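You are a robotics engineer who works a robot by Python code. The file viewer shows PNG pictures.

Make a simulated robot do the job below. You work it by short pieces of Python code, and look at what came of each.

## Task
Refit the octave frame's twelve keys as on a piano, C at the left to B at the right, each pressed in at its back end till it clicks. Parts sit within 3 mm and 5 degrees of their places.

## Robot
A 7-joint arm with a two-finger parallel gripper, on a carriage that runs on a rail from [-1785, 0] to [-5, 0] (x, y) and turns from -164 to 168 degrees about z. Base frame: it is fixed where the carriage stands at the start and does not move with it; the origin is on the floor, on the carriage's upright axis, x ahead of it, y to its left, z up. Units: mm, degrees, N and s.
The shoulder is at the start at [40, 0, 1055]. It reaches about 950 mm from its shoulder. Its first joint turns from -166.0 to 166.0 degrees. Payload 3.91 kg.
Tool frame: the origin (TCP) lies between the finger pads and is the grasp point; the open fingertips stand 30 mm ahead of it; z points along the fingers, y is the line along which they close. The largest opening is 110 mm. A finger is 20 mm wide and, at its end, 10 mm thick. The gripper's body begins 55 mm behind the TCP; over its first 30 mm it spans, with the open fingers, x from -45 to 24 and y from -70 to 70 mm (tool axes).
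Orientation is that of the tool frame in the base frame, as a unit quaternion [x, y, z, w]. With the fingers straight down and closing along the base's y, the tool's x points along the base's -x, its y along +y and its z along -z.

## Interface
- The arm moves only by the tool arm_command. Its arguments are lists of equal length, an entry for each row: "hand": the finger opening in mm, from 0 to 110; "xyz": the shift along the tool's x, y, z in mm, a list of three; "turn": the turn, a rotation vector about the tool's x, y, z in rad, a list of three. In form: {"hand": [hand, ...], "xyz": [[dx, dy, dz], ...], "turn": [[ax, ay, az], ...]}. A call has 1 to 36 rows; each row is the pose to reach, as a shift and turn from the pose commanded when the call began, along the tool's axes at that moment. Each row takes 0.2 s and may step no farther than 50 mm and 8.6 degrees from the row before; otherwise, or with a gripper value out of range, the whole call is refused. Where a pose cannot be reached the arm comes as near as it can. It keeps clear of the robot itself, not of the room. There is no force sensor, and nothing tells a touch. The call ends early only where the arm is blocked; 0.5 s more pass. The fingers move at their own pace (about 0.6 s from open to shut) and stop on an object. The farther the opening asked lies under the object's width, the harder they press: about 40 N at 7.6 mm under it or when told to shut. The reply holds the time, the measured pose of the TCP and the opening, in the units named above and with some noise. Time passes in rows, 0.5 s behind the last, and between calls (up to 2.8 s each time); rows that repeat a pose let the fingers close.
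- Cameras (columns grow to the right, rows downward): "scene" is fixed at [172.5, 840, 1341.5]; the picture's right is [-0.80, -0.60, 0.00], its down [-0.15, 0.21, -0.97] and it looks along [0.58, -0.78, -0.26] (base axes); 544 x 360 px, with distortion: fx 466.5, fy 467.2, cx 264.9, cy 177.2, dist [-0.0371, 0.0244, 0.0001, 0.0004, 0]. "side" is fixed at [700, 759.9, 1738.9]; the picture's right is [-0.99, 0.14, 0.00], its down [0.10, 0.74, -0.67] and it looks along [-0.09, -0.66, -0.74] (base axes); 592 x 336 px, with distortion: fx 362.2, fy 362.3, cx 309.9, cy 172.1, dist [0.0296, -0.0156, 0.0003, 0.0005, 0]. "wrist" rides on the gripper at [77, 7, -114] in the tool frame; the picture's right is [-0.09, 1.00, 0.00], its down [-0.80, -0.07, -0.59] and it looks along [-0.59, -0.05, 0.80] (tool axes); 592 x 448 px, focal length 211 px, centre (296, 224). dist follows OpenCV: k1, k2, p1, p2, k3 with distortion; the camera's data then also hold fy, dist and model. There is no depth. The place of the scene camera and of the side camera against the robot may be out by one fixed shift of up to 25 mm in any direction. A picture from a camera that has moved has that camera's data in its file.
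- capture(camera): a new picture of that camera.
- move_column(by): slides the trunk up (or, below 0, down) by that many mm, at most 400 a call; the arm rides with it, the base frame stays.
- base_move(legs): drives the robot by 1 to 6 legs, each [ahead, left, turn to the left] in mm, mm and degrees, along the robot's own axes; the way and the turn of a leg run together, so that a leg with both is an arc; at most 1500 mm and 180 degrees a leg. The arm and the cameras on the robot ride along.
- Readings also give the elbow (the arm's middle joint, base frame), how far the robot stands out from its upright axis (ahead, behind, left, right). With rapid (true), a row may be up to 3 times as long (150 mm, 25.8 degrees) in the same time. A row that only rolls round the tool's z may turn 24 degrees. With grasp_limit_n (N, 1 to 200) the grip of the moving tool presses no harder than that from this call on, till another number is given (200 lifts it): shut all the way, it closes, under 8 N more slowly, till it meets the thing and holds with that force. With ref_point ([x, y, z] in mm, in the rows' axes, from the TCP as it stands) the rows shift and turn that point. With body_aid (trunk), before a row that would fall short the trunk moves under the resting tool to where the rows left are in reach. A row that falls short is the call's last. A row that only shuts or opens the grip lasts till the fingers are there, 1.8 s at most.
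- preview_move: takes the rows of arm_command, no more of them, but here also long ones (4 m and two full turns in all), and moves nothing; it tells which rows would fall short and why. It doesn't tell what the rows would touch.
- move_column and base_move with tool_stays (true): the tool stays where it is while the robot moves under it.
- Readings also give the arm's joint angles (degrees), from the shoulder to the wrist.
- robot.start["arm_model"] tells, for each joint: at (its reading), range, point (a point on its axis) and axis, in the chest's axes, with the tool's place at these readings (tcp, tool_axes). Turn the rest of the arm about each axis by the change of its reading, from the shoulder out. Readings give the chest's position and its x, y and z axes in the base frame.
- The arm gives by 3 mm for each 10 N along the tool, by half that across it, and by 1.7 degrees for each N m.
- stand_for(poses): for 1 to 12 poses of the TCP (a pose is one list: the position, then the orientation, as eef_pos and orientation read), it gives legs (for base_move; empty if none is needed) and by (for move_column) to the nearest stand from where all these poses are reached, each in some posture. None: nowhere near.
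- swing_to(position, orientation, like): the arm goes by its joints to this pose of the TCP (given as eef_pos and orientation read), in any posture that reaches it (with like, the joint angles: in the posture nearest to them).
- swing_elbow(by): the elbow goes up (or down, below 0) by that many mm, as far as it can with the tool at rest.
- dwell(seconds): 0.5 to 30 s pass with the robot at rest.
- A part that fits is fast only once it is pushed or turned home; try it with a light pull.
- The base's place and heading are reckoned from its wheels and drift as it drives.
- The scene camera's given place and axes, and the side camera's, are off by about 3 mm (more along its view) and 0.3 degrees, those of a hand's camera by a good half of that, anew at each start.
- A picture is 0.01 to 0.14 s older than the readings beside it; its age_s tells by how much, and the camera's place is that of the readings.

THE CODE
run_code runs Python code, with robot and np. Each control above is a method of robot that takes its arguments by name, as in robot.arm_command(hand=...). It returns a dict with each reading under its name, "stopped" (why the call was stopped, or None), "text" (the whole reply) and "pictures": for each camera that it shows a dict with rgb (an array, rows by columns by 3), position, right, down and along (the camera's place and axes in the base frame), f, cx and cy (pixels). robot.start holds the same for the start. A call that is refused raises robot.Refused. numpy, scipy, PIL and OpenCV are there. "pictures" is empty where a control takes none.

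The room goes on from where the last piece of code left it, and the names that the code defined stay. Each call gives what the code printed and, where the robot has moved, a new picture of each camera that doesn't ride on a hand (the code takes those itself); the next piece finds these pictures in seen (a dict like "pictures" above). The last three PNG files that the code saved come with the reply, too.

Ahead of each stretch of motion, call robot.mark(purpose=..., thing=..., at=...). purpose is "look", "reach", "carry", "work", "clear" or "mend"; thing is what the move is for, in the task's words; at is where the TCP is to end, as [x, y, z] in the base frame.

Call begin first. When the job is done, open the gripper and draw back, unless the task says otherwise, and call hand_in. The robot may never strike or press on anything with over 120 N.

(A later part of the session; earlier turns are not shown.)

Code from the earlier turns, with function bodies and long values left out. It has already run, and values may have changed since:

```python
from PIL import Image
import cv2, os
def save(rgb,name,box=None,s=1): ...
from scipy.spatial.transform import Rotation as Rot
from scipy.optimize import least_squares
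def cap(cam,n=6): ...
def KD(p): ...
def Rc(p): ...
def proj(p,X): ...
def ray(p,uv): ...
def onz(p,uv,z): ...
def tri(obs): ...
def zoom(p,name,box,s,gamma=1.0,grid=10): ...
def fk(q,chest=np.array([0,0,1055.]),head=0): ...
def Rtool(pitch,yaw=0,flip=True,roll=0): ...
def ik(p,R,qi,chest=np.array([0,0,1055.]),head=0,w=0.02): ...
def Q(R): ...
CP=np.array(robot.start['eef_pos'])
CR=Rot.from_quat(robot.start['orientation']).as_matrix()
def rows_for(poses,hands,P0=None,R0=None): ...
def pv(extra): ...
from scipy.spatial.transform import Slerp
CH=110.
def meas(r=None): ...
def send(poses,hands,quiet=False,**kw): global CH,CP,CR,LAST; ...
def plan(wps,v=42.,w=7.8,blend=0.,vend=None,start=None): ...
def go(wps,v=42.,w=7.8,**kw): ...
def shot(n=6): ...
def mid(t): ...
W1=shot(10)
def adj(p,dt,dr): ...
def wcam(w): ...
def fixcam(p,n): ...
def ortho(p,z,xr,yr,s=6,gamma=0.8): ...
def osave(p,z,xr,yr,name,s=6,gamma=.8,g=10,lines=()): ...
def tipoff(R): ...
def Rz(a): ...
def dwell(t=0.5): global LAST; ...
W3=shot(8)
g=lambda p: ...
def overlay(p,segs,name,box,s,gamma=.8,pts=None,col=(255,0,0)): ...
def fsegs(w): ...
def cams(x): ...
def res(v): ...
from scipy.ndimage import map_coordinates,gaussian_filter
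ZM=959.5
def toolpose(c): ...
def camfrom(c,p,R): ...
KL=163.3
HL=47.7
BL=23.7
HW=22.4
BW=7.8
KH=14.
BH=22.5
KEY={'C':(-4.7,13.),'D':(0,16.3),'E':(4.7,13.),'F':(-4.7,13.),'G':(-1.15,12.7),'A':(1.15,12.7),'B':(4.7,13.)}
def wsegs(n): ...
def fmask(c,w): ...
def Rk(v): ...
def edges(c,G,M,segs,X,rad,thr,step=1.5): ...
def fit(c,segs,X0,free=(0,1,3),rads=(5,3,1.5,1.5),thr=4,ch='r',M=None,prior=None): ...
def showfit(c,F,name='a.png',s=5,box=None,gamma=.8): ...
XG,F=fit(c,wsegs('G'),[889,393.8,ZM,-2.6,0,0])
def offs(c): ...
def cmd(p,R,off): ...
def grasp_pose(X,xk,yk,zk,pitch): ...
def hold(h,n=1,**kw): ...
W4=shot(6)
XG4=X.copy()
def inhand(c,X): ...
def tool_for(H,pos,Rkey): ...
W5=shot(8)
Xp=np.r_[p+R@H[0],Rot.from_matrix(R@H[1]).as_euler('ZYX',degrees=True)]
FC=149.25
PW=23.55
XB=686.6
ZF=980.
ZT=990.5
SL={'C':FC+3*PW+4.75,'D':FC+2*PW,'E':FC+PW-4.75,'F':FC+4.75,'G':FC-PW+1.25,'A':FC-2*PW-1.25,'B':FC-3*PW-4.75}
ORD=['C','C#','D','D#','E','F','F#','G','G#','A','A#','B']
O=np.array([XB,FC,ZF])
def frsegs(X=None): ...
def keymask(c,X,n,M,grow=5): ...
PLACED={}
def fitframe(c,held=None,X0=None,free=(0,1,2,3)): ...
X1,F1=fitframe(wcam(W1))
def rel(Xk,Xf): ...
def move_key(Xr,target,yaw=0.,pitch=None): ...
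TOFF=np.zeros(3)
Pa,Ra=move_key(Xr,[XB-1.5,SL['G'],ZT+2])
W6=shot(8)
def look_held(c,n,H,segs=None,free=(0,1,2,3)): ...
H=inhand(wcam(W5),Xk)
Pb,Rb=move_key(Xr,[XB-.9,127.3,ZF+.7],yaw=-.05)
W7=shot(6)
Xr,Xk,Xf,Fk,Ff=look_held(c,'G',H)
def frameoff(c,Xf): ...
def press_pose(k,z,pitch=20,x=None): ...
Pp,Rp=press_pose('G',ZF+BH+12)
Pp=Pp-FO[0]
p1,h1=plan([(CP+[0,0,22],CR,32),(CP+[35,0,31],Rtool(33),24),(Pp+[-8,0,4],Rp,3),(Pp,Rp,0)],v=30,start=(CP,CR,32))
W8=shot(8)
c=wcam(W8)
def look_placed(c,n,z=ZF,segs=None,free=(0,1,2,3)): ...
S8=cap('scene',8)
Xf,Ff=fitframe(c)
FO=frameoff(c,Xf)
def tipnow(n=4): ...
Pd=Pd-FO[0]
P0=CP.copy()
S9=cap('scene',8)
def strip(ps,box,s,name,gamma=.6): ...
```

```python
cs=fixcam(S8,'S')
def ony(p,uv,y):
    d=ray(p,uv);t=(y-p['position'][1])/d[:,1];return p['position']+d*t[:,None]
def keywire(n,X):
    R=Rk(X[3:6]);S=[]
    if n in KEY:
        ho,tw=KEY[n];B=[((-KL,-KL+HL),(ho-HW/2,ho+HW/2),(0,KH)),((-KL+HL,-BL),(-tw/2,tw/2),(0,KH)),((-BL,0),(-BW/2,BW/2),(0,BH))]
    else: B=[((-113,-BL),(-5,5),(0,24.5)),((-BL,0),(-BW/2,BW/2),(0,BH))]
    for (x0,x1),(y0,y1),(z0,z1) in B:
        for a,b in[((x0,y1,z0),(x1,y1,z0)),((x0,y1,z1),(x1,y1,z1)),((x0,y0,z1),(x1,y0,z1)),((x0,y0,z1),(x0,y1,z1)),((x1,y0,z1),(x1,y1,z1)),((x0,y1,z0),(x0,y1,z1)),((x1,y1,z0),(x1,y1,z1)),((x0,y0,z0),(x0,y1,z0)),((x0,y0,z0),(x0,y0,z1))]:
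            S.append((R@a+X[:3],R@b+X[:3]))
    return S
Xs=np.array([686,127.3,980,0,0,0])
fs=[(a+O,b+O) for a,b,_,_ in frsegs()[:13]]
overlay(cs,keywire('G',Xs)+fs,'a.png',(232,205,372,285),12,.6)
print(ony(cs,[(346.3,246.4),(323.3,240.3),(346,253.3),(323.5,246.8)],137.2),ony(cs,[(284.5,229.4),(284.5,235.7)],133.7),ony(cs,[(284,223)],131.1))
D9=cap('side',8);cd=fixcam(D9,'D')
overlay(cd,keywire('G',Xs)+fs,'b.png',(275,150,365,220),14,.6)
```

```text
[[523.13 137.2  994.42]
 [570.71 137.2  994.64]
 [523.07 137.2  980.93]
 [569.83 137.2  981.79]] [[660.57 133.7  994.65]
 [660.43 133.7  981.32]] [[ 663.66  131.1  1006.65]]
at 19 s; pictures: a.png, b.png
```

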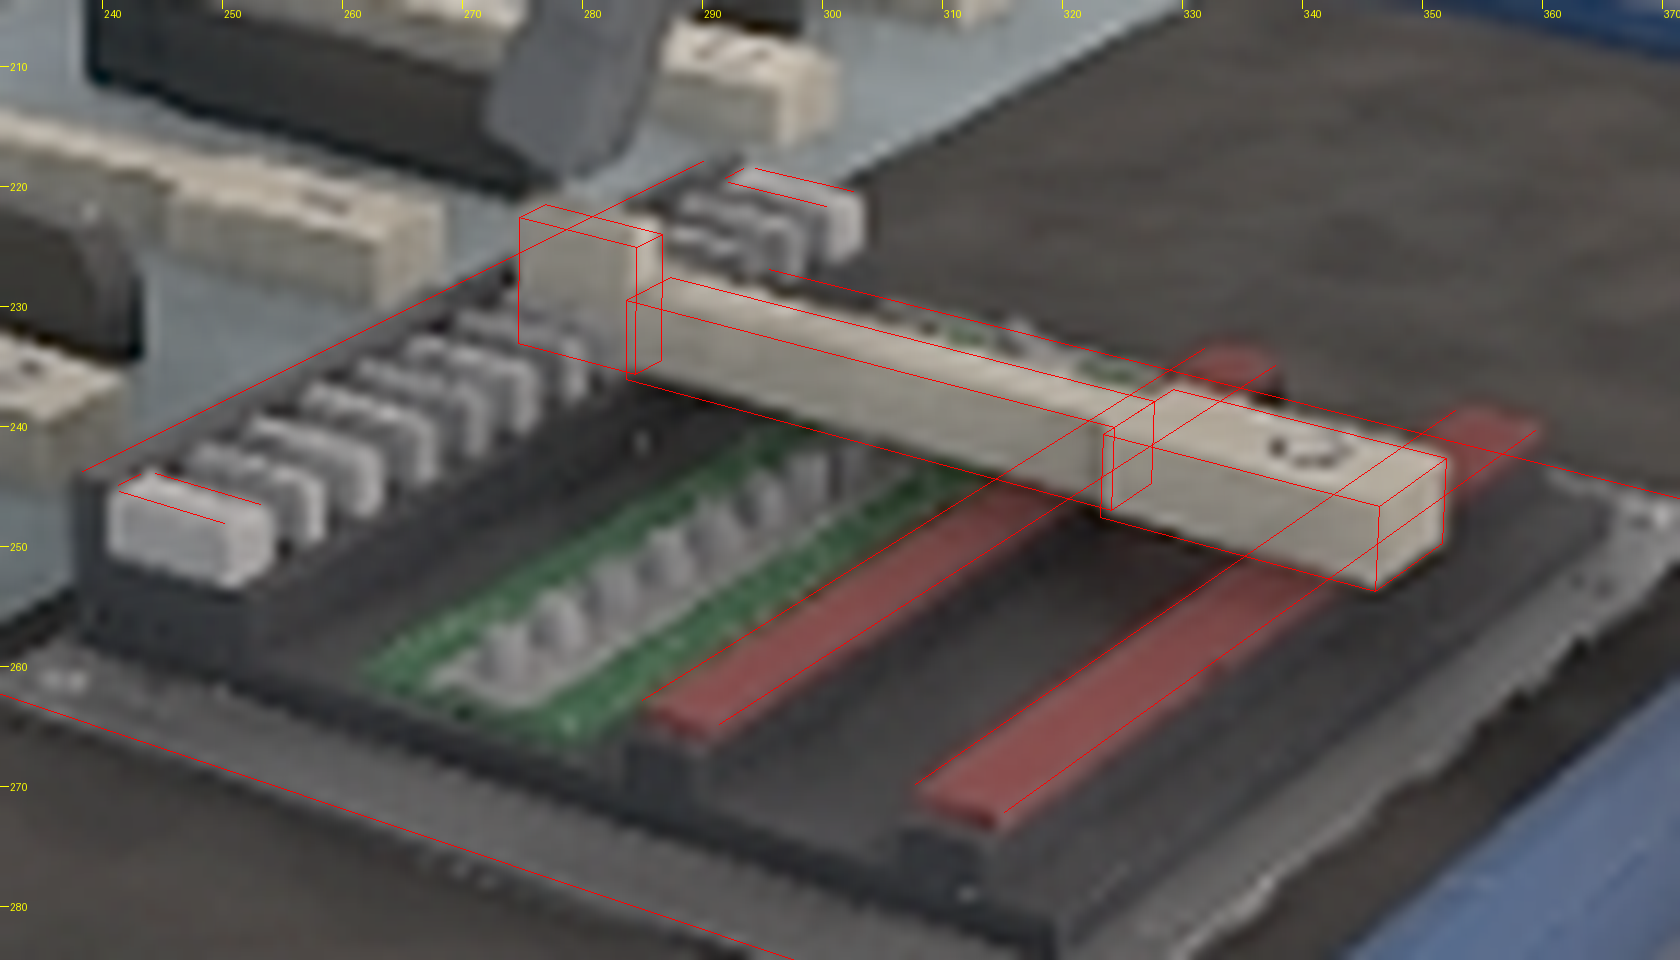

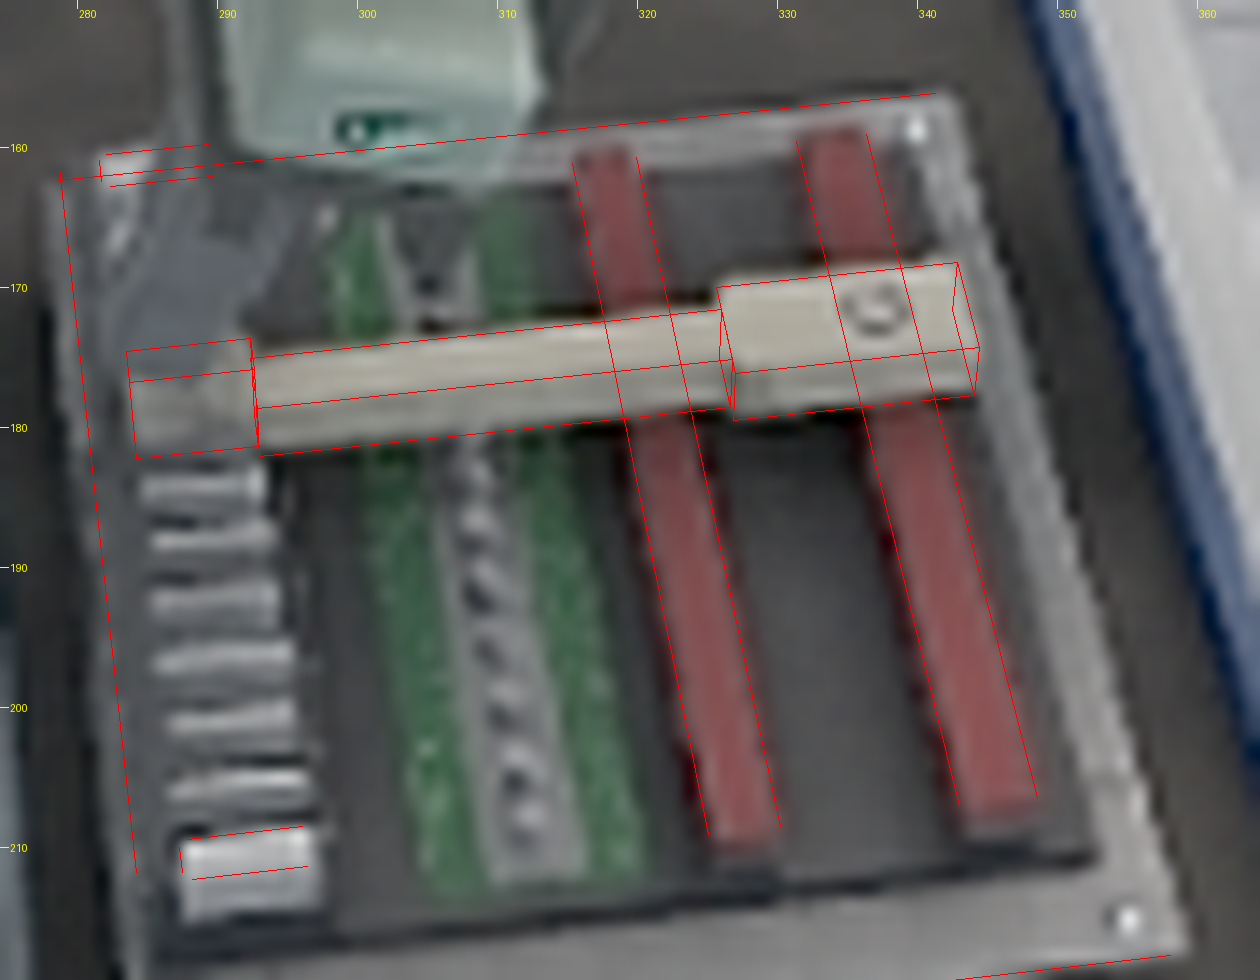

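```python
ZTOP=1004.7
def tippose(x,y,z,R): return (np.array([x,y,z])-tipoff(R)-FO[0],R)
R=CR;y=SL['G']+.2;x=XB-15
robot.mark(purpose='work',thing='key G, light pull',at=[float(v) for v in tippose(x,y,ZTOP-2,R)[0]])
send([tippose(x+2,y,ZTOP+2.5,R),tippose(x,y,ZTOP+3,R),tippose(x,y,ZTOP-2,R),tippose(x,y,ZTOP-7,R),tippose(x,y,ZTOP-7,R)],[0,18,18,18,0],grasp_limit_n=6)
t,fo,W10=tipnow();S10=cap('scene',8)
send([(CP+[0,0,2.5],R),(CP+[0,0,5],R)],[0,0])
t,fo,W11=tipnow();S11=cap('scene',8)
strip([S10,S11],(265,205,315,250),16,'a.png')
strip([W10,W11],(250,150,340,250),9,'b.png')
print(cv2.phaseCorrelate(g(S10)[228:250,292:325],g(S11)[228:250,292:325]))
```

```text
t 21.2 n 5 pos [ 669.   128.8 1030.6] err [-0.28  0.23  1.57] rot [-0.25 -0.15  0.07] w 7.7 q [3.3, 34.6, 24.2, 84.5, -26.3, 46.2, -149.8] chest [0.1, -0.5, 1055.7]  
tip [672.07 127.38 998.78] off [ 1.85 -1.13  1.35] rot [-0.11 -0.14 -0.01]
t 22.1 n 2 pos [ 668.6  127.3 1035.5] err [-0.68 -1.27  1.47] rot [-0.34 -0.15 -0.06] w 7.7 q [3.5, 34.3, 24.4, 84.3, -26.0, 46.7, -150.1] chest [0.3, -0.4, 1055.8]  
tip [ 671.53  126.97 1004.17] off [ 1.3  -1.53  1.75] rot [-0.14 -0.16 -0.01]
((0.5002972432123904, -1.0023637356586708), 0.6676316410303116)
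at 22 s; pictures: scene, side, a.png, b.png
```

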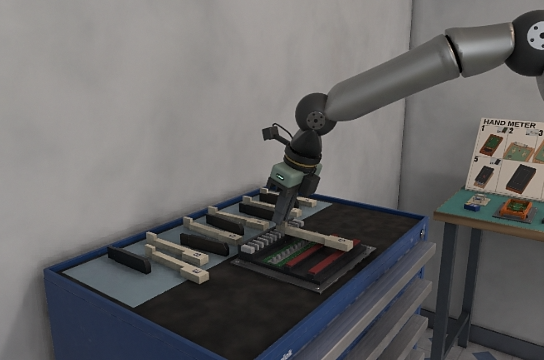

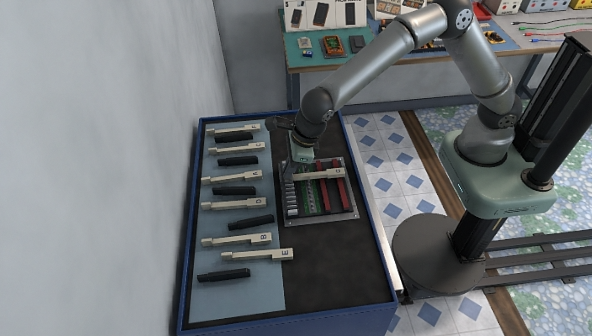

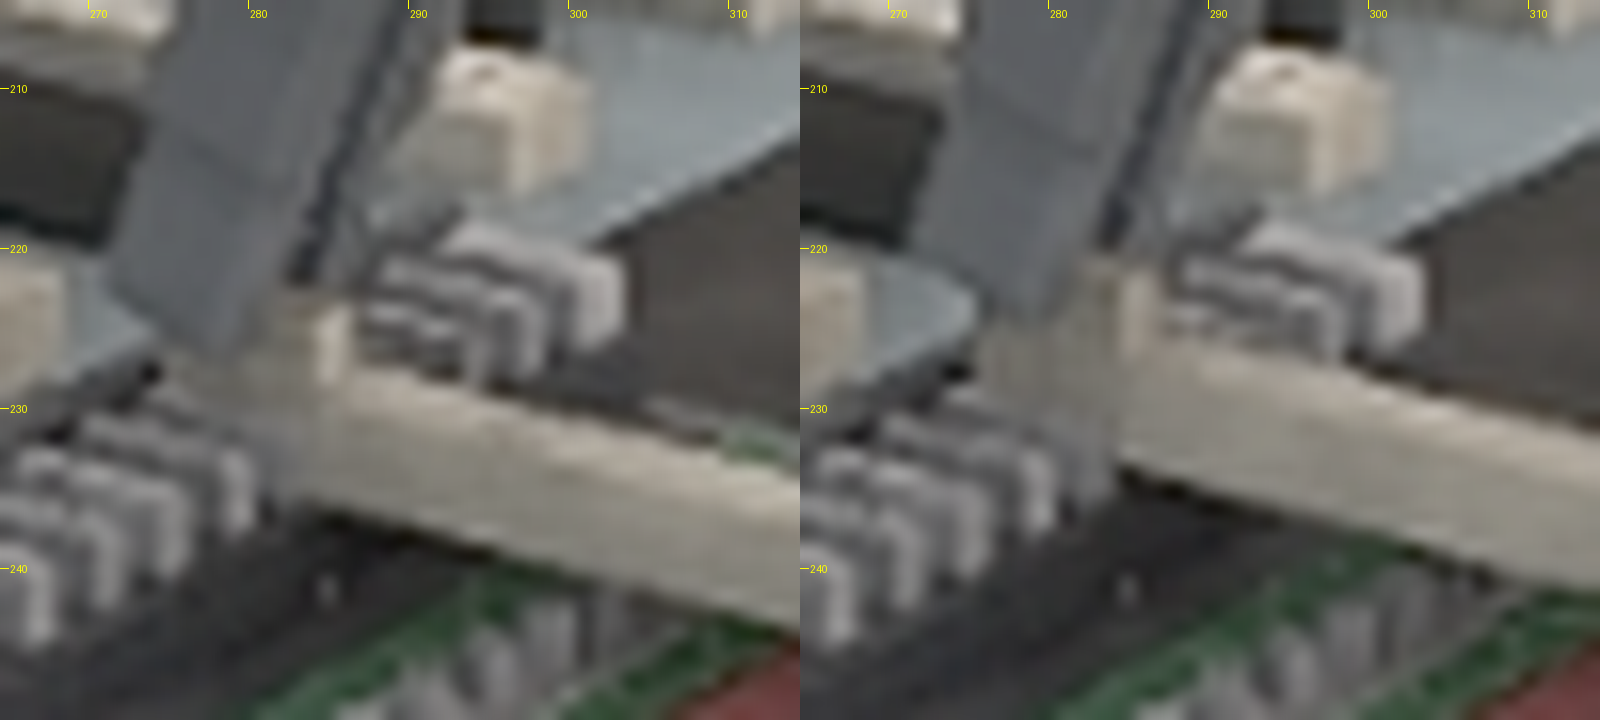

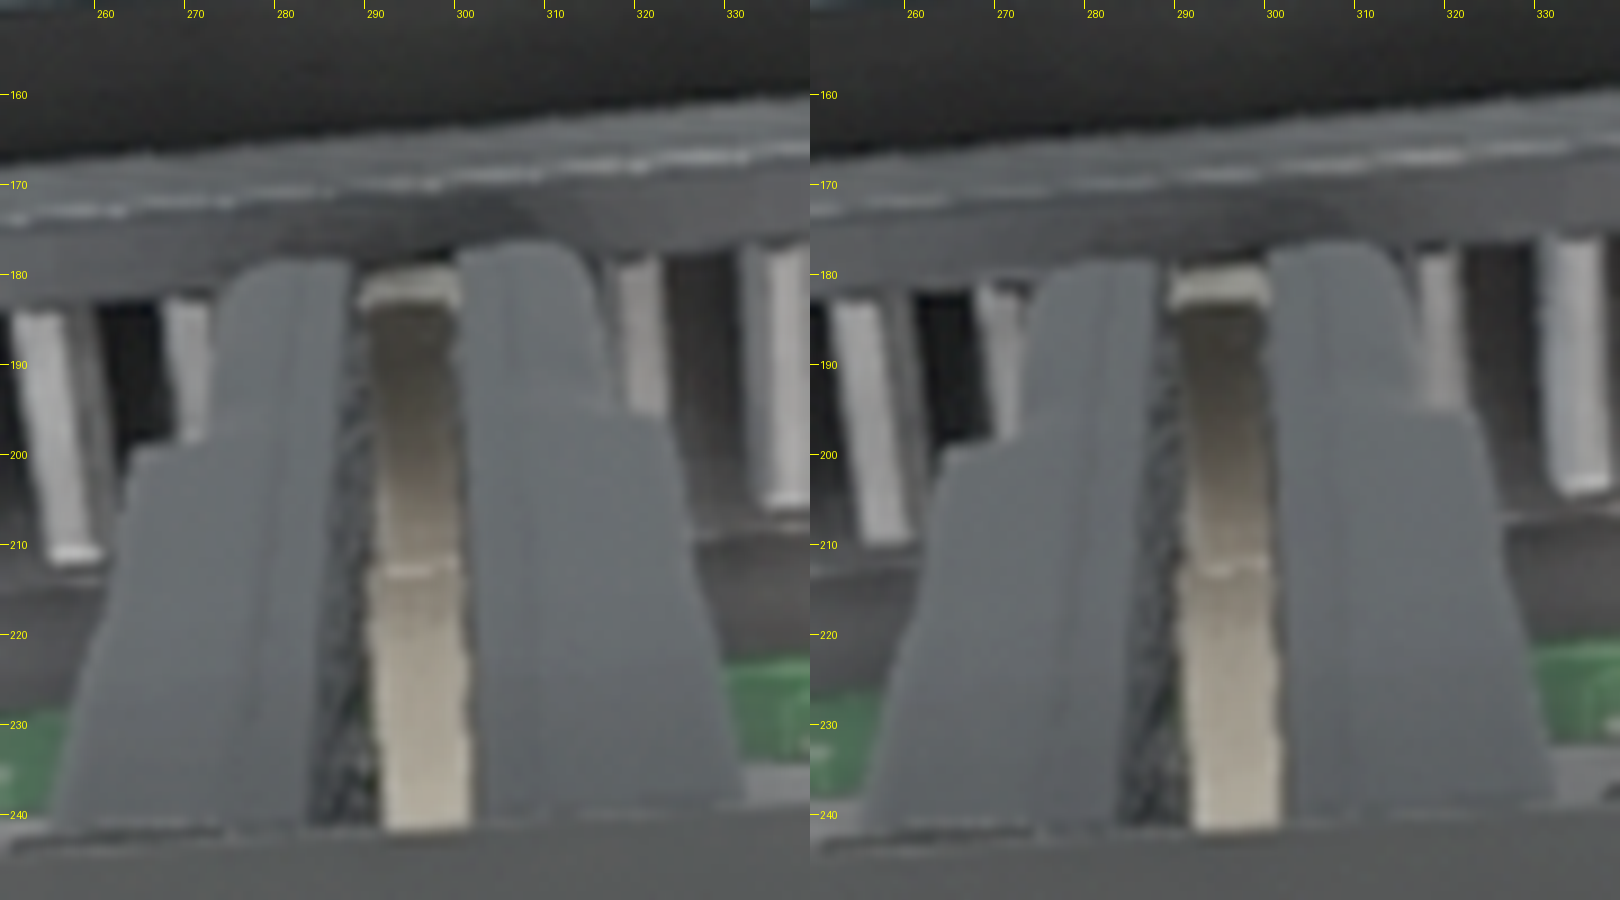

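```python
def framecam(w,held=None):
    c=wcam(w);Xf,Ff=fitframe(c,held);R=Rk(Xf[3:6]);q=dict(c)
    q['position']=R.T@(c['position']-Xf[:3])+O;q['right'],q['down'],q['along']=Rc(c)@R
    return q,Ff
c10,Ff=framecam(W10);print(c10['position'],Ff['res'])
osave(c10,1004.5,(640,710),(90,170),'a.png',14,.6,g=5)
osave(c10,990.5,(640,710),(50,250),'b.png',8,.6,g=10)
zoom(W3,'c.png',(380,40,480,110),14,.7)
```

```text
[ 701.4   120.38 1163.67] {0: (0.99, 11), 1: (-0.13, 13), 2: (-0.07, 13), 3: (-0.37, 12), 4: (-0.54, 3), 5: (-0.33, 4), 6: (0.01, 113), 11: (-0.31, 44), 12: (-0.34, 44), 13: (-0.28, 12), 14: (-0.19, 12), 15: (-0.35, 12), 16: (-0.33, 12), 17: (-0.02, 12), 18: (-0.61, 12), 19: (0.32, 12), 20: (-0.4, 12), 21: (0.37, 11), 22: (-0.42, 5), 23: (0.76, 2), 30: (1.12, 3), 31: (-0.99, 12), 32: (0.76, 12), 33: (-0.91, 12), 34: (0.31, 12)}
at 22 s; pictures: a.png, b.png, c.png
```

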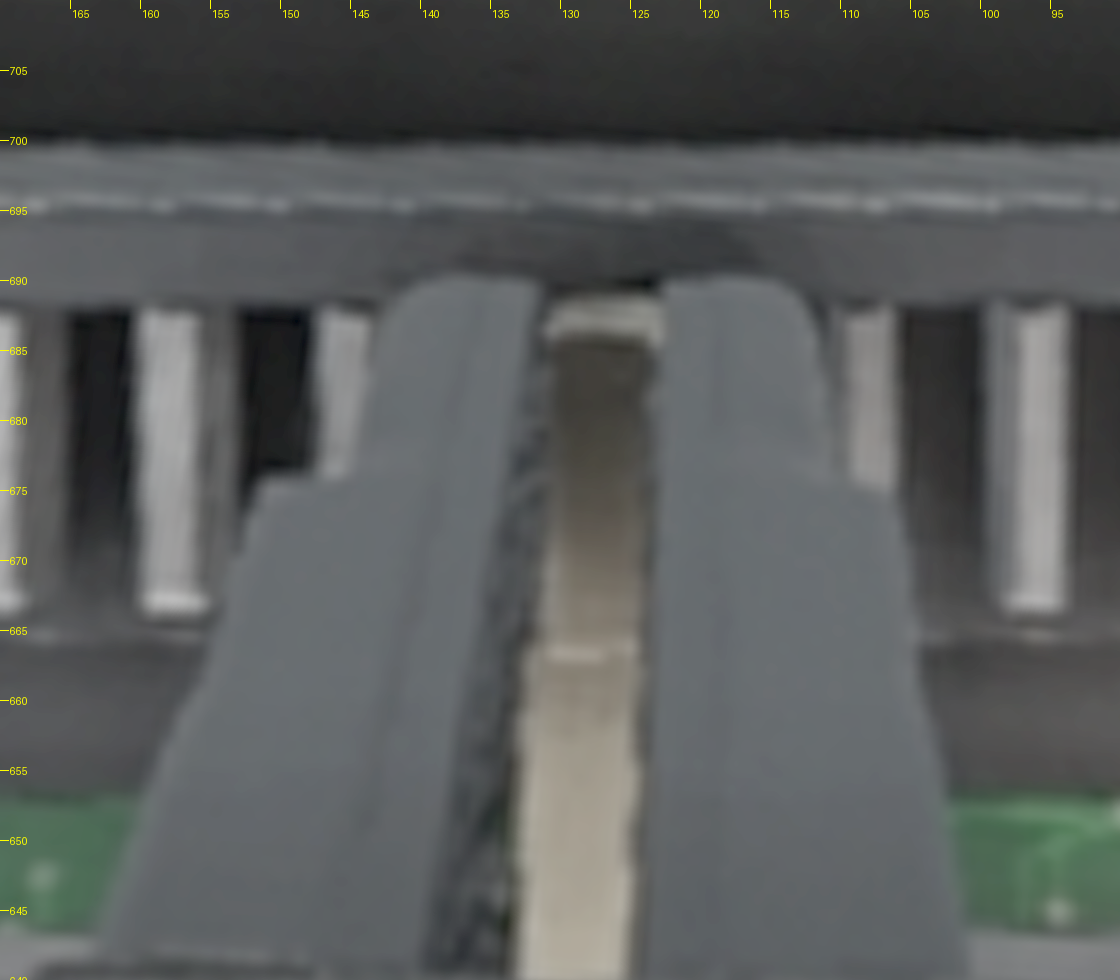

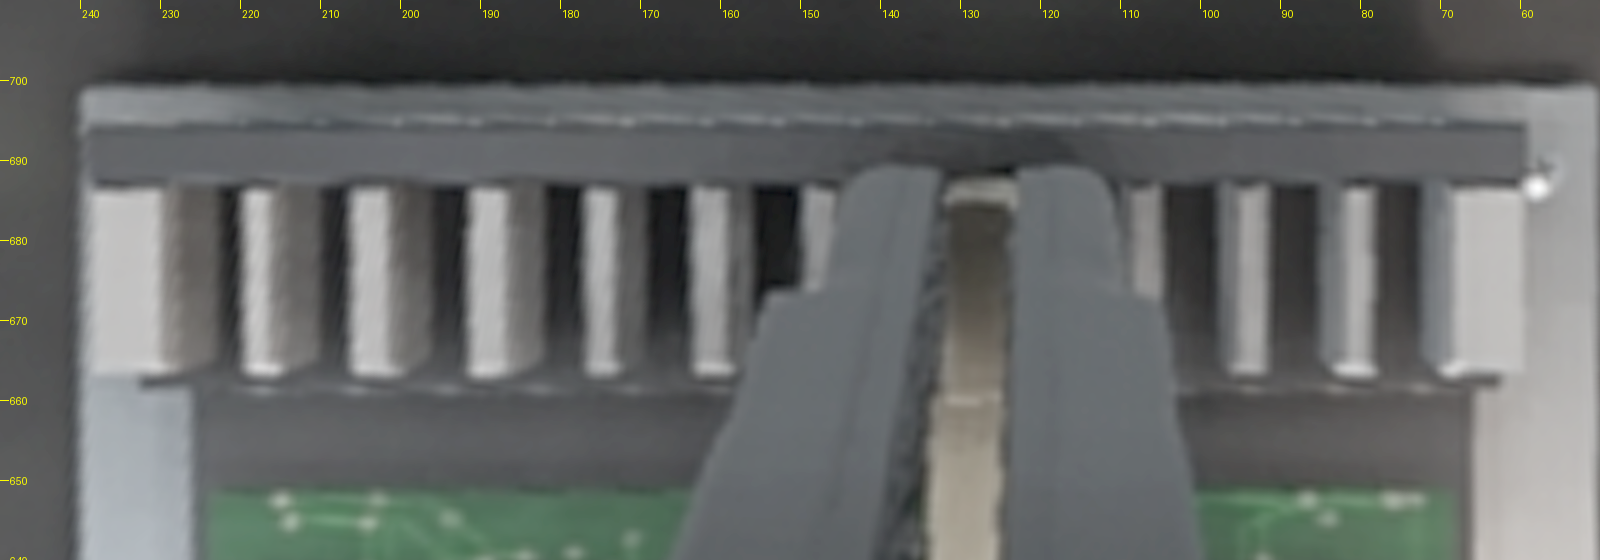

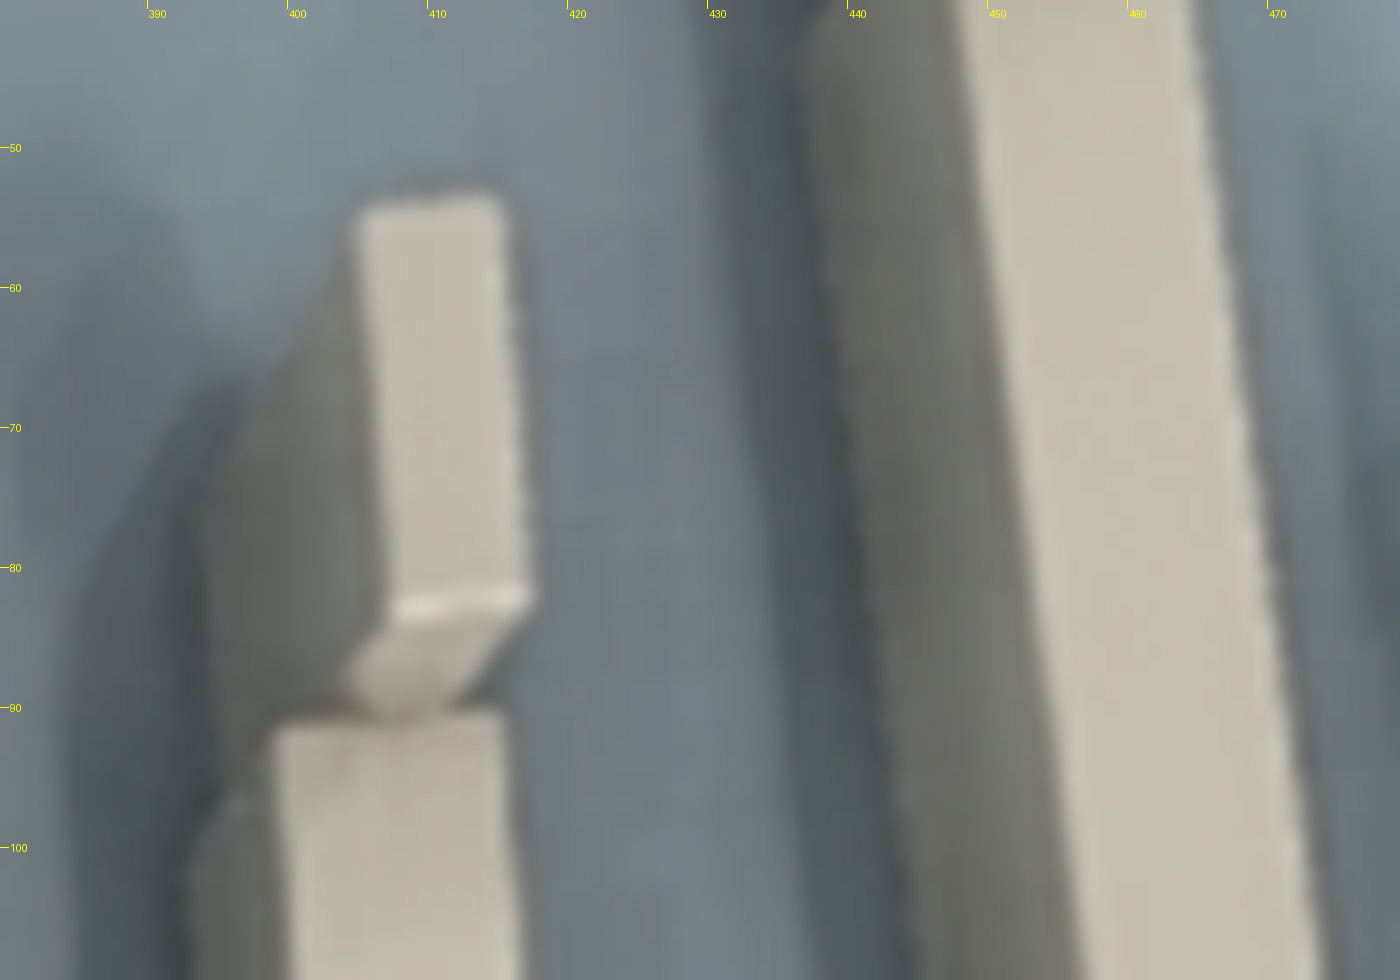

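```python
R=CR;P0=CP.copy()
robot.mark(purpose='mend',thing='key G',at=[float(v) for v in P0-[0,0,5]])
send([(P0+[0,0,z],R) for z in(5,11,11,4,-2)]+[(P0+[.5,0,-5.5],R)],[0]*6,grasp_limit_n=30)
t,fo,W12=tipnow()
c12,_=framecam(W12);osave(c12,1004.5,(640,710),(90,170),'b.png',10,.6,g=5)
S12=cap('scene',8);print(cv2.phaseCorrelate(g(S10)[228:250,292:325],g(S12)[228:250,292:325]))
strip([S10,S12],(265,205,365,260),8,'a.png')
```

```text
t 23.6 n 6 pos [ 669.5  129.3 1031.5] err [-0.28  0.73  2.97] rot [-0.34 -0.28 -0.06] w 6.9 q [3.4, 34.6, 24.3, 84.5, -26.4, 46.1, -149.7] chest [-0.1, -0.5, 1055.8]  
tip [672.23 127.64 999.84] off [ 1.43 -0.83  2.91] rot [-0.18 -0.27 -0.03]
((0.12131648693095087, -0.24620812941009973), 0.9656057197738577)
at 24 s; pictures: scene, side, b.png, a.png
```

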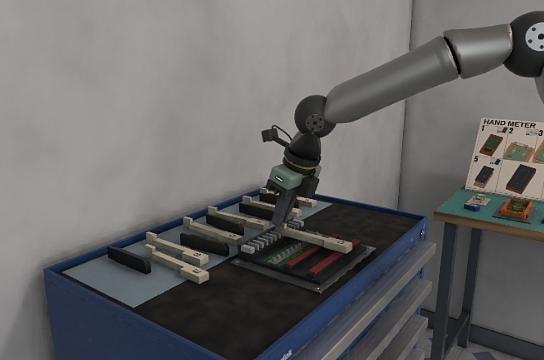

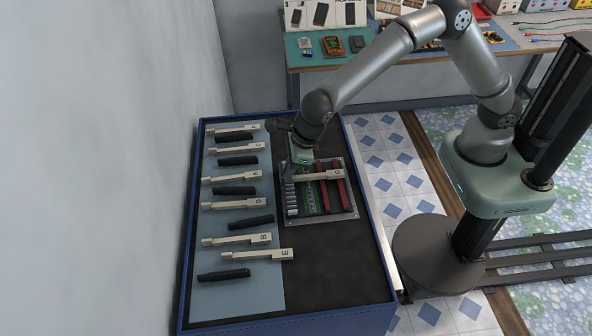

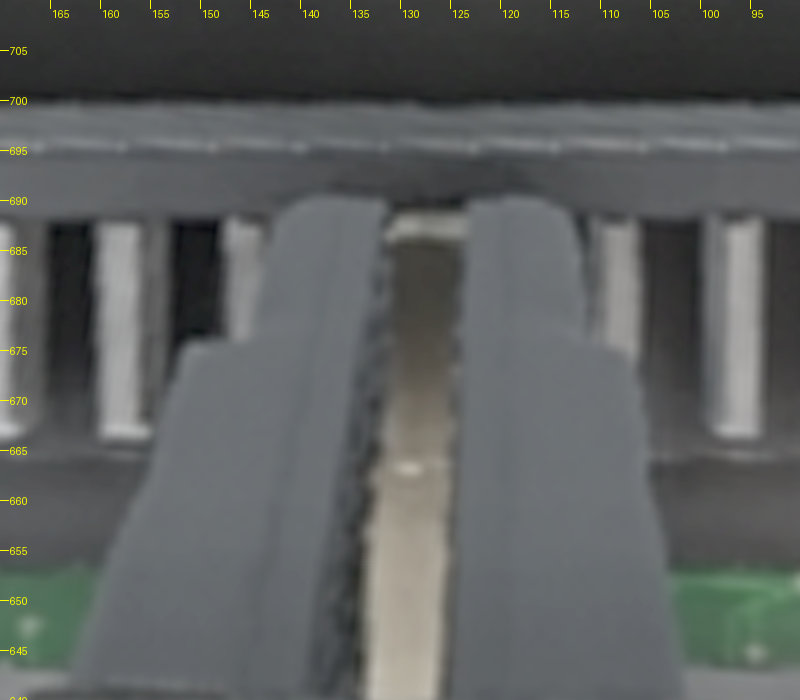

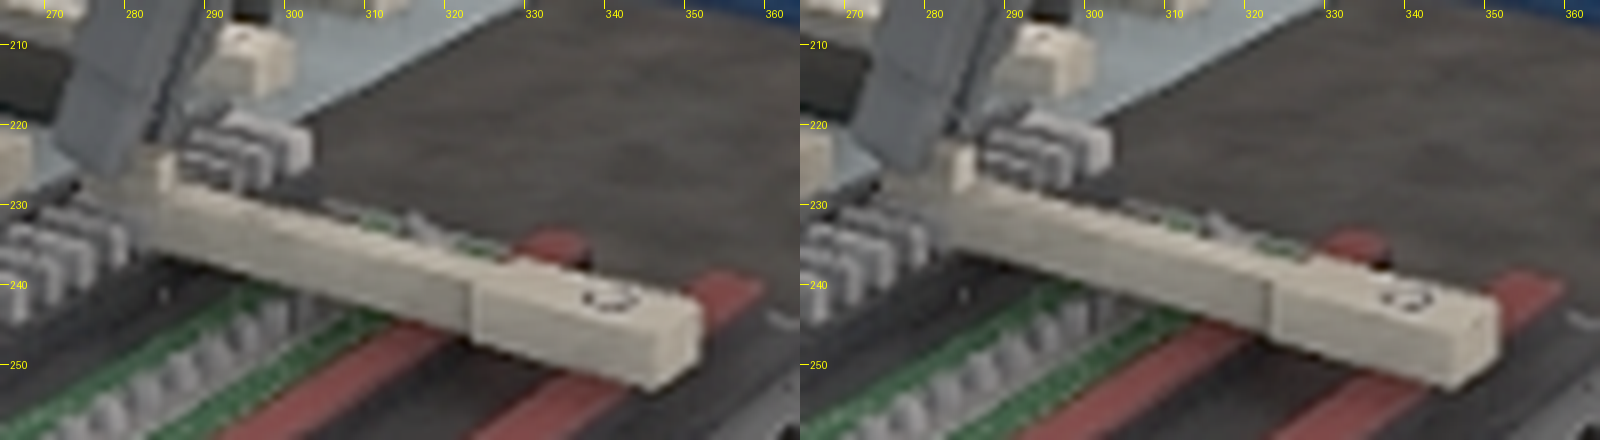

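```python
def vshift(A,B,box):
    a=A['rgb'].astype(float).mean(2);b=B['rgb'].astype(float).mean(2);x0,y0,x1,y1=box
    Y,X=np.mgrid[y0:y1,x0:x1].astype(float)
    def f(v): return (map_coordinates(b,[Y+v[0],X],order=3)*v[1]-a[y0:y1,x0:x1]).ravel()
    return least_squares(f,[0.,1.],loss='soft_l1',f_scale=4).x[0]
for nm,Sx in(('pressed22',S9),('gripped',S10),('pulled',S11),('reset',S12)):
    print(nm,'back',round(vshift(S8,Sx,(286,233,296,241)),2),'front',round(vshift(S8,Sx,(338,240,350,255)),2),'ref',round(vshift(S8,Sx,(240,240,260,256)),2))
R=CR;y=SL['G']+.3;x=XB-13
FO=(np.array([1.4,-1.2,1.]),None)
robot.mark(purpose='work',thing='back end of key G',at=[float(v) for v in tippose(x,y,ZTOP,R)[0]])
send([(CP,R),tippose(x,y,ZTOP+1,R),tippose(x,y,ZTOP+5,R),tippose(x,y,ZTOP+5,R),tippose(x,y,ZTOP-1,R),tippose(x,y,ZTOP-7,R),tippose(x,y,ZTOP-11,R)],[14,14,14,0,0,0,0],grasp_limit_n=200)
t,fo,W13=tipnow();S13=cap('scene',8)
for nm,Sx in(('pressed35',S13),):
    print(nm,'back',round(vshift(S8,Sx,(286,233,296,241)),2),'front',round(vshift(S8,Sx,(338,240,350,255)),2),'ref',round(vshift(S8,Sx,(240,240,260,256)),2))
strip([S9,S13],(265,205,365,260),8,'a.png')
```

```text
pressed22 back 0.44 front -0.02 ref 0.0
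gripped back 0.44 front -0.02 ref 0.0
pulled back -1.78 front -2.13 ref 0.0
reset back 0.11 front -0.1 ref -0.0
t 26.0 n 7 pos [ 671.4  128.1 1036.2] err [ 0.06 -0.35 11.89] rot [-0.09 -0.73 -0.13] w 0.0 q [3.5, 34.5, 24.4, 84.3, -26.5, 45.9, -149.7] chest [-1.5, -0.4, 1055.2]  
tip [ 668.95  127.16 1004.65] off [-3.7  -1.29 11.94] rot [ 0.   -0.82 -0.05]
pressed35 back 0.43 front -0.02 ref 0.0
at 26 s; pictures: scene, side, a.png
```

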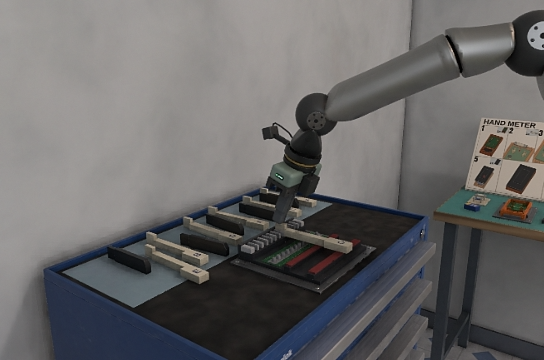

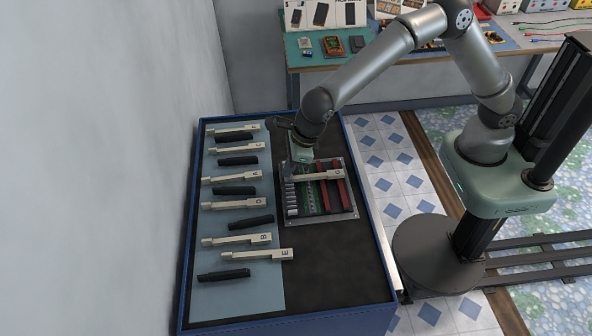

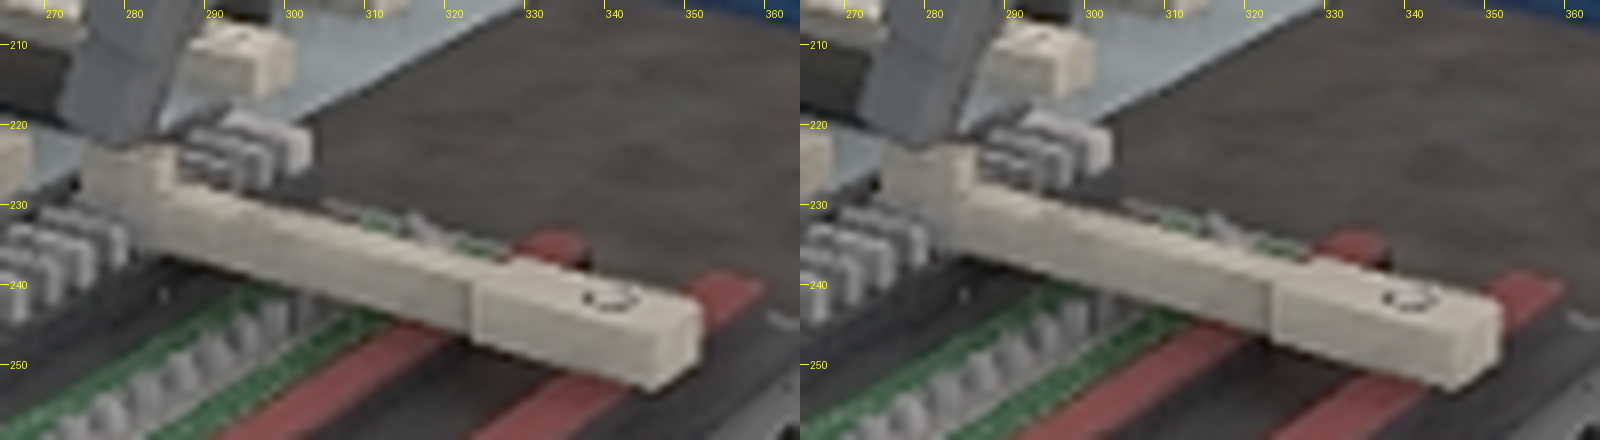

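```python
x=XB-15
robot.mark(purpose='work',thing='key G, light pull',at=[float(v) for v in tippose(x,y,ZTOP-3,R)[0]])
send([tippose(x+2,y,ZTOP-3,R),tippose(x+1,y,ZTOP+3,R),tippose(x,y,ZTOP+3,R),tippose(x,y,ZTOP-3,R),tippose(x,y,ZTOP-7,R),tippose(x,y,ZTOP-7,R)],[0,0,14,14,14,0],grasp_limit_n=2)
W14=shot(4);S14=cap('scene',8)
send([(CP+[0,0,1.5],R),(CP+[0,0,3],R)],[0,0])
W15=shot(4);S15=cap('scene',8)
for nm,Sx in(('gripped',S14),('pulled',S15)):
    print(nm,'back',round(vshift(S8,Sx,(286,233,296,241)),2),'front',round(vshift(S8,Sx,(338,240,350,255)),2),'finger',round(vshift(S14,Sx,(270,215,280,228)),2))
strip([W14,W15],(250,150,340,250),9,'b.png')
```

```text
t 28.3 n 6 pos [ 668.6  128.9 1030. ] err [-0.74  0.45  1.69] rot [ 0.34 -0.15  0.06] w 7.6 q [4.0, 34.6, 24.8, 85.0, -26.1, 45.6, -149.9] chest [-0.7, 0.6, 1054.0]  
t 28.9 n 2 pos [ 668.7  128.9 1030.1] err [-0.64  0.45 -1.21] rot [ 0.23 -0.15  0.04] w 7.6 q [4.0, 34.6, 24.8, 84.8, -26.1, 45.9, -150.0] chest [-0.5, 0.6, 1053.9]  
gripped back 0.44 front 0.01 finger 0.0
pulled back 0.42 front -0.08 finger 0.0
at 29 s; pictures: scene, side, b.png
```

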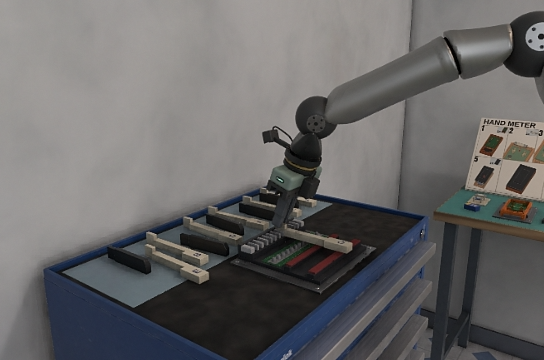

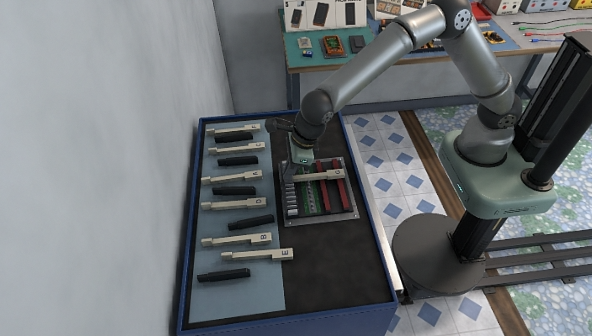

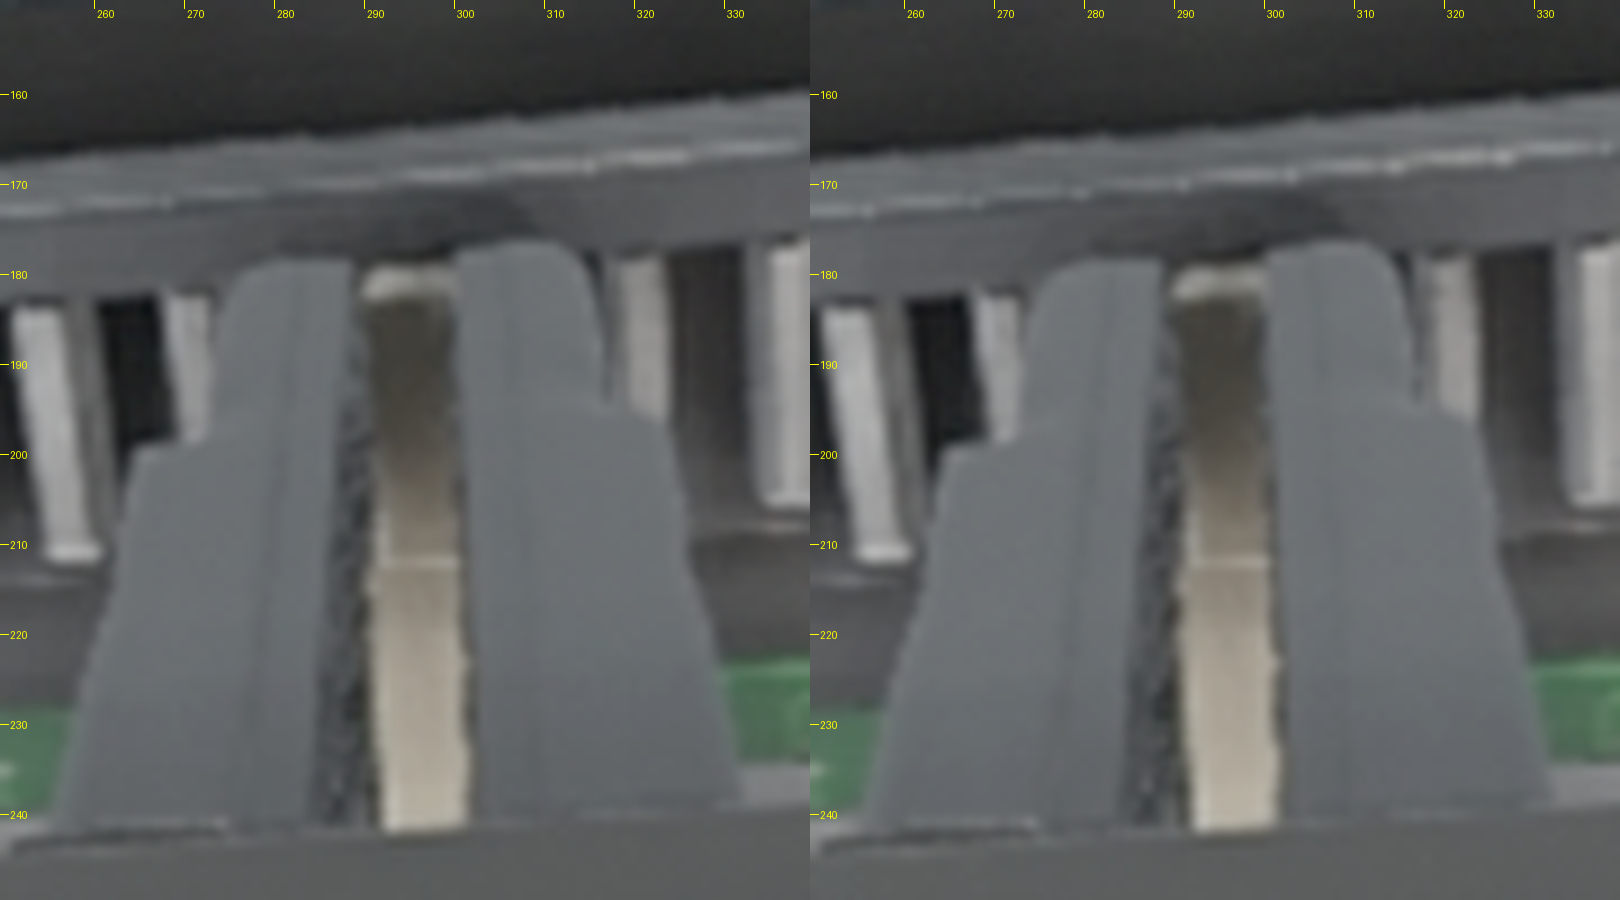

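```python
BH=24.;BW=8.;ZF=980.;ZS=980.6;ZTOP=1004.7
for w,X0 in((W3,XG),(W4,XG4)):
    X_,F_=fit(wcam(w),wsegs('G'),X0,free=(0,1,2,3));print(X_,F_['res'])
KP={}
c8=wcam(W8);c1=wcam(W1)
for n,X0 in {'A':[909,86,ZM,1.3,0,0],'D':[904,172,ZM,-2.8,0,0],'C':[896,-24,ZM,1,0,0],'F':[906,-109,ZM,1.5,0,0],'B':[896.5,283.5,ZM,0,0,0],'E':[849,326.3,ZM,-2.6,0,0]}.items():
    X,F=fit(c1,wsegs(n),X0);KP[n]=X;print(n,X,F['res'])
OFFM=np.array([1.5,-2.,1.])
def approach(n,X,xk,yk,zk,pitch,opening,back=28,first=None):
    Pg,Rg=grasp_pose(X,xk,yk,zk,pitch);Pg=Pg-OFFM;Ph=Pg-back*Rg[:,2]
    pre=[];h=[]
    if first is not None:
        robot.mark(purpose='clear',thing=first[0],at=[float(v) for v in CP+[0,0,16]])
        pre=[(CP,CR)];h=[first[1]]
        send(pre,h,quiet=True,grasp_limit_n=200)
    robot.mark(purpose='reach',thing=n,at=[float(v) for v in Pg])
    up=CP+[0,0,17];d=Ph-up;d[2]=0;L=np.linalg.norm(d)
    via=Ph-d/L*min(35,L*.35);via[2]=Ph[2]+16
    Rm=Slerp([0,1],Rot.from_matrix([CR,Rg]))(.8).as_matrix()
    p1,h1=plan([(up,CR,CH),(via,Rm,opening),(Ph,Rg,opening)],v=36)
    t=robot.preview_move(**rows_for(p1+[(Pg,Rg)],h1+[opening]))['text']
    if 'every row' not in t: print(t);return None
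    send(p1,h1);return shot(6)
GX=-KL+60
W=approach('key A',KP['A'],GX,0,3.5,25,28,first=('key G',14));c=wcam(W)
X,F=fit(c,wsegs('A'),KP['A']);print(X,F['res'],offs(c)[0]);showfit(c,F)
```

```text
[887.28 393.5  958.24  -2.56   0.     0.  ] {0: (0.06, 58), 1: (0.09, 58), 2: (0.48, 13), 3: (0.61, 10), 4: (0.01, 13), 5: (-0.05, 13), 6: (-0.53, 3), 7: (0.35, 2), 8: (0.27, 2)}
[887.01 392.64 958.96  -2.93   0.     0.  ] {0: (0.1, 58), 1: (0.11, 58), 2: (-0.05, 1), 3: (0.69, 1), 4: (0.11, 13), 5: (0.31, 13), 6: (-0.26, 3), 7: (0.06, 2), 8: (0.36, 2)}
A [908.55  89.04 959.5    3.38   0.     0.  ] {0: (-0.19, 10), 1: (-0.08, 8), 2: (0.19, 29), 3: (0.1, 29), 7: (-0.01, 2), 8: (0.01, 2)}
D [902.88 174.66 959.5   -1.88   0.     0.  ] {0: (-0.13, 20), 1: (-0.19, 19), 2: (0.28, 29), 3: (0.34, 29), 7: (-0.02, 2), 8: (0.02, 2)}
C [895.62 -24.76 959.5    1.02   0.     0.  ] {0: (-0.11, 10), 1: (-0.0, 9), 2: (0.15, 29), 3: (0.03, 29), 7: (0.0, 4)}
Traceback (most recent call last):
  File "code30", line 8, in <module>
    X,F=fit(c1,wsegs(n),X0);KP[n]=X;print(n,X,F['res'])
        ~~~^^^^^^^^^^^^^^^^
  File "code17", line 56, in fit
    s=least_squares(f,X[free],loss='soft_l1',f_scale=.4);X[free]=s.x
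  File "code17", line 54, in f
    Y=X.copy();Y[free]=v;r=((U-proj(c,L@Rk(Y[3:6]).T+Y[:3]))*N).sum(1)
                                      ~^~~~~~~~~~~~~
ValueError: matmul: Input operand 1 has a mismatch in its core dimension 0, with gufunc signature (n?,k),(k,m?)->(n?,m?) (size 3 is different from 0)
at 29 s; pictures: none, as the robot has not moved
```

```python
BH=23.6;HW=22.6
KP['F']=np.array([906,-109.2,ZM,1.5,0,0]);KP['B']=np.array([896.5,283.5,ZM,0,0,0]);KP['E']=np.array([849,326.3,ZM,-2.6,0,0])
OFFM=np.array([1.5,-2.,1.])
def approach(n,X,xk,yk,zk,pitch,opening,back=28,first=None):
    Pg,Rg=grasp_pose(X,xk,yk,zk,pitch);Pg=Pg-OFFM;Ph=Pg-back*Rg[:,2]
    h0=CH if first is None else first[1]
    up=CP+[0,0,17];d=Ph-up;d[2]=0;L=np.linalg.norm(d)
    via=Ph-d/L*min(35,L*.35);via[2]=Ph[2]+16
    Rm=Slerp([0,1],Rot.from_matrix([CR,Rg]))(.8).as_matrix()
    p1,h1=plan([(up,CR,h0),(via,Rm,opening),(Ph,Rg,opening)],v=36,start=(CP,CR,h0))
    if first is not None: p1=[(CP,CR),(CP+[0,0,7],CR)]+p1;h1=[h0,h0]+h1
    t=robot.preview_move(**rows_for(p1+[(Pg,Rg)],h1+[opening]))['text']
    if 'every row' not in t: print(t);return None
    robot.mark(purpose='reach',thing=n,at=[float(v) for v in Pg])
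    send(p1,h1,grasp_limit_n=200);return shot(6)
GX=-KL+60
W=approach('key A',KP['A'],GX,0,3.5,25,28,first=('key G',14));c=wcam(W)
X,F=fit(c,wsegs('A'),KP['A'],prior=[5,5,3]);print(X,F['res'],offs(c)[0]);showfit(c,F)
Sx=cap('scene',8);print('G back',vshift(S8,Sx,(286,233,296,241)))
```

```text
t 31.2 n 8 pos [ 788.9   82.6 1020.5] err [ 0.39 -1.43  1.71] rot [-0.03  0.15 -0.1 ] w 27.5 q [5.4, 51.3, 25.8, 57.7, -27.9, 51.0, -162.8] chest [-0.9, 0.4, 1054.0]  
[909.34  88.82 959.5    3.49   0.     0.  ] {0: (0.04, 58), 1: (0.13, 58), 2: (0.4, 22), 3: (0.13, 22), 4: (0.4, 13), 5: (0.46, 13), 6: (0.46, 3), 7: (-1.01, 2), 8: (-0.36, 2)} [ 0.2  -1.61  3.28]
G back -0.06535141030037529
at 31 s; pictures: scene, side, a.png
```

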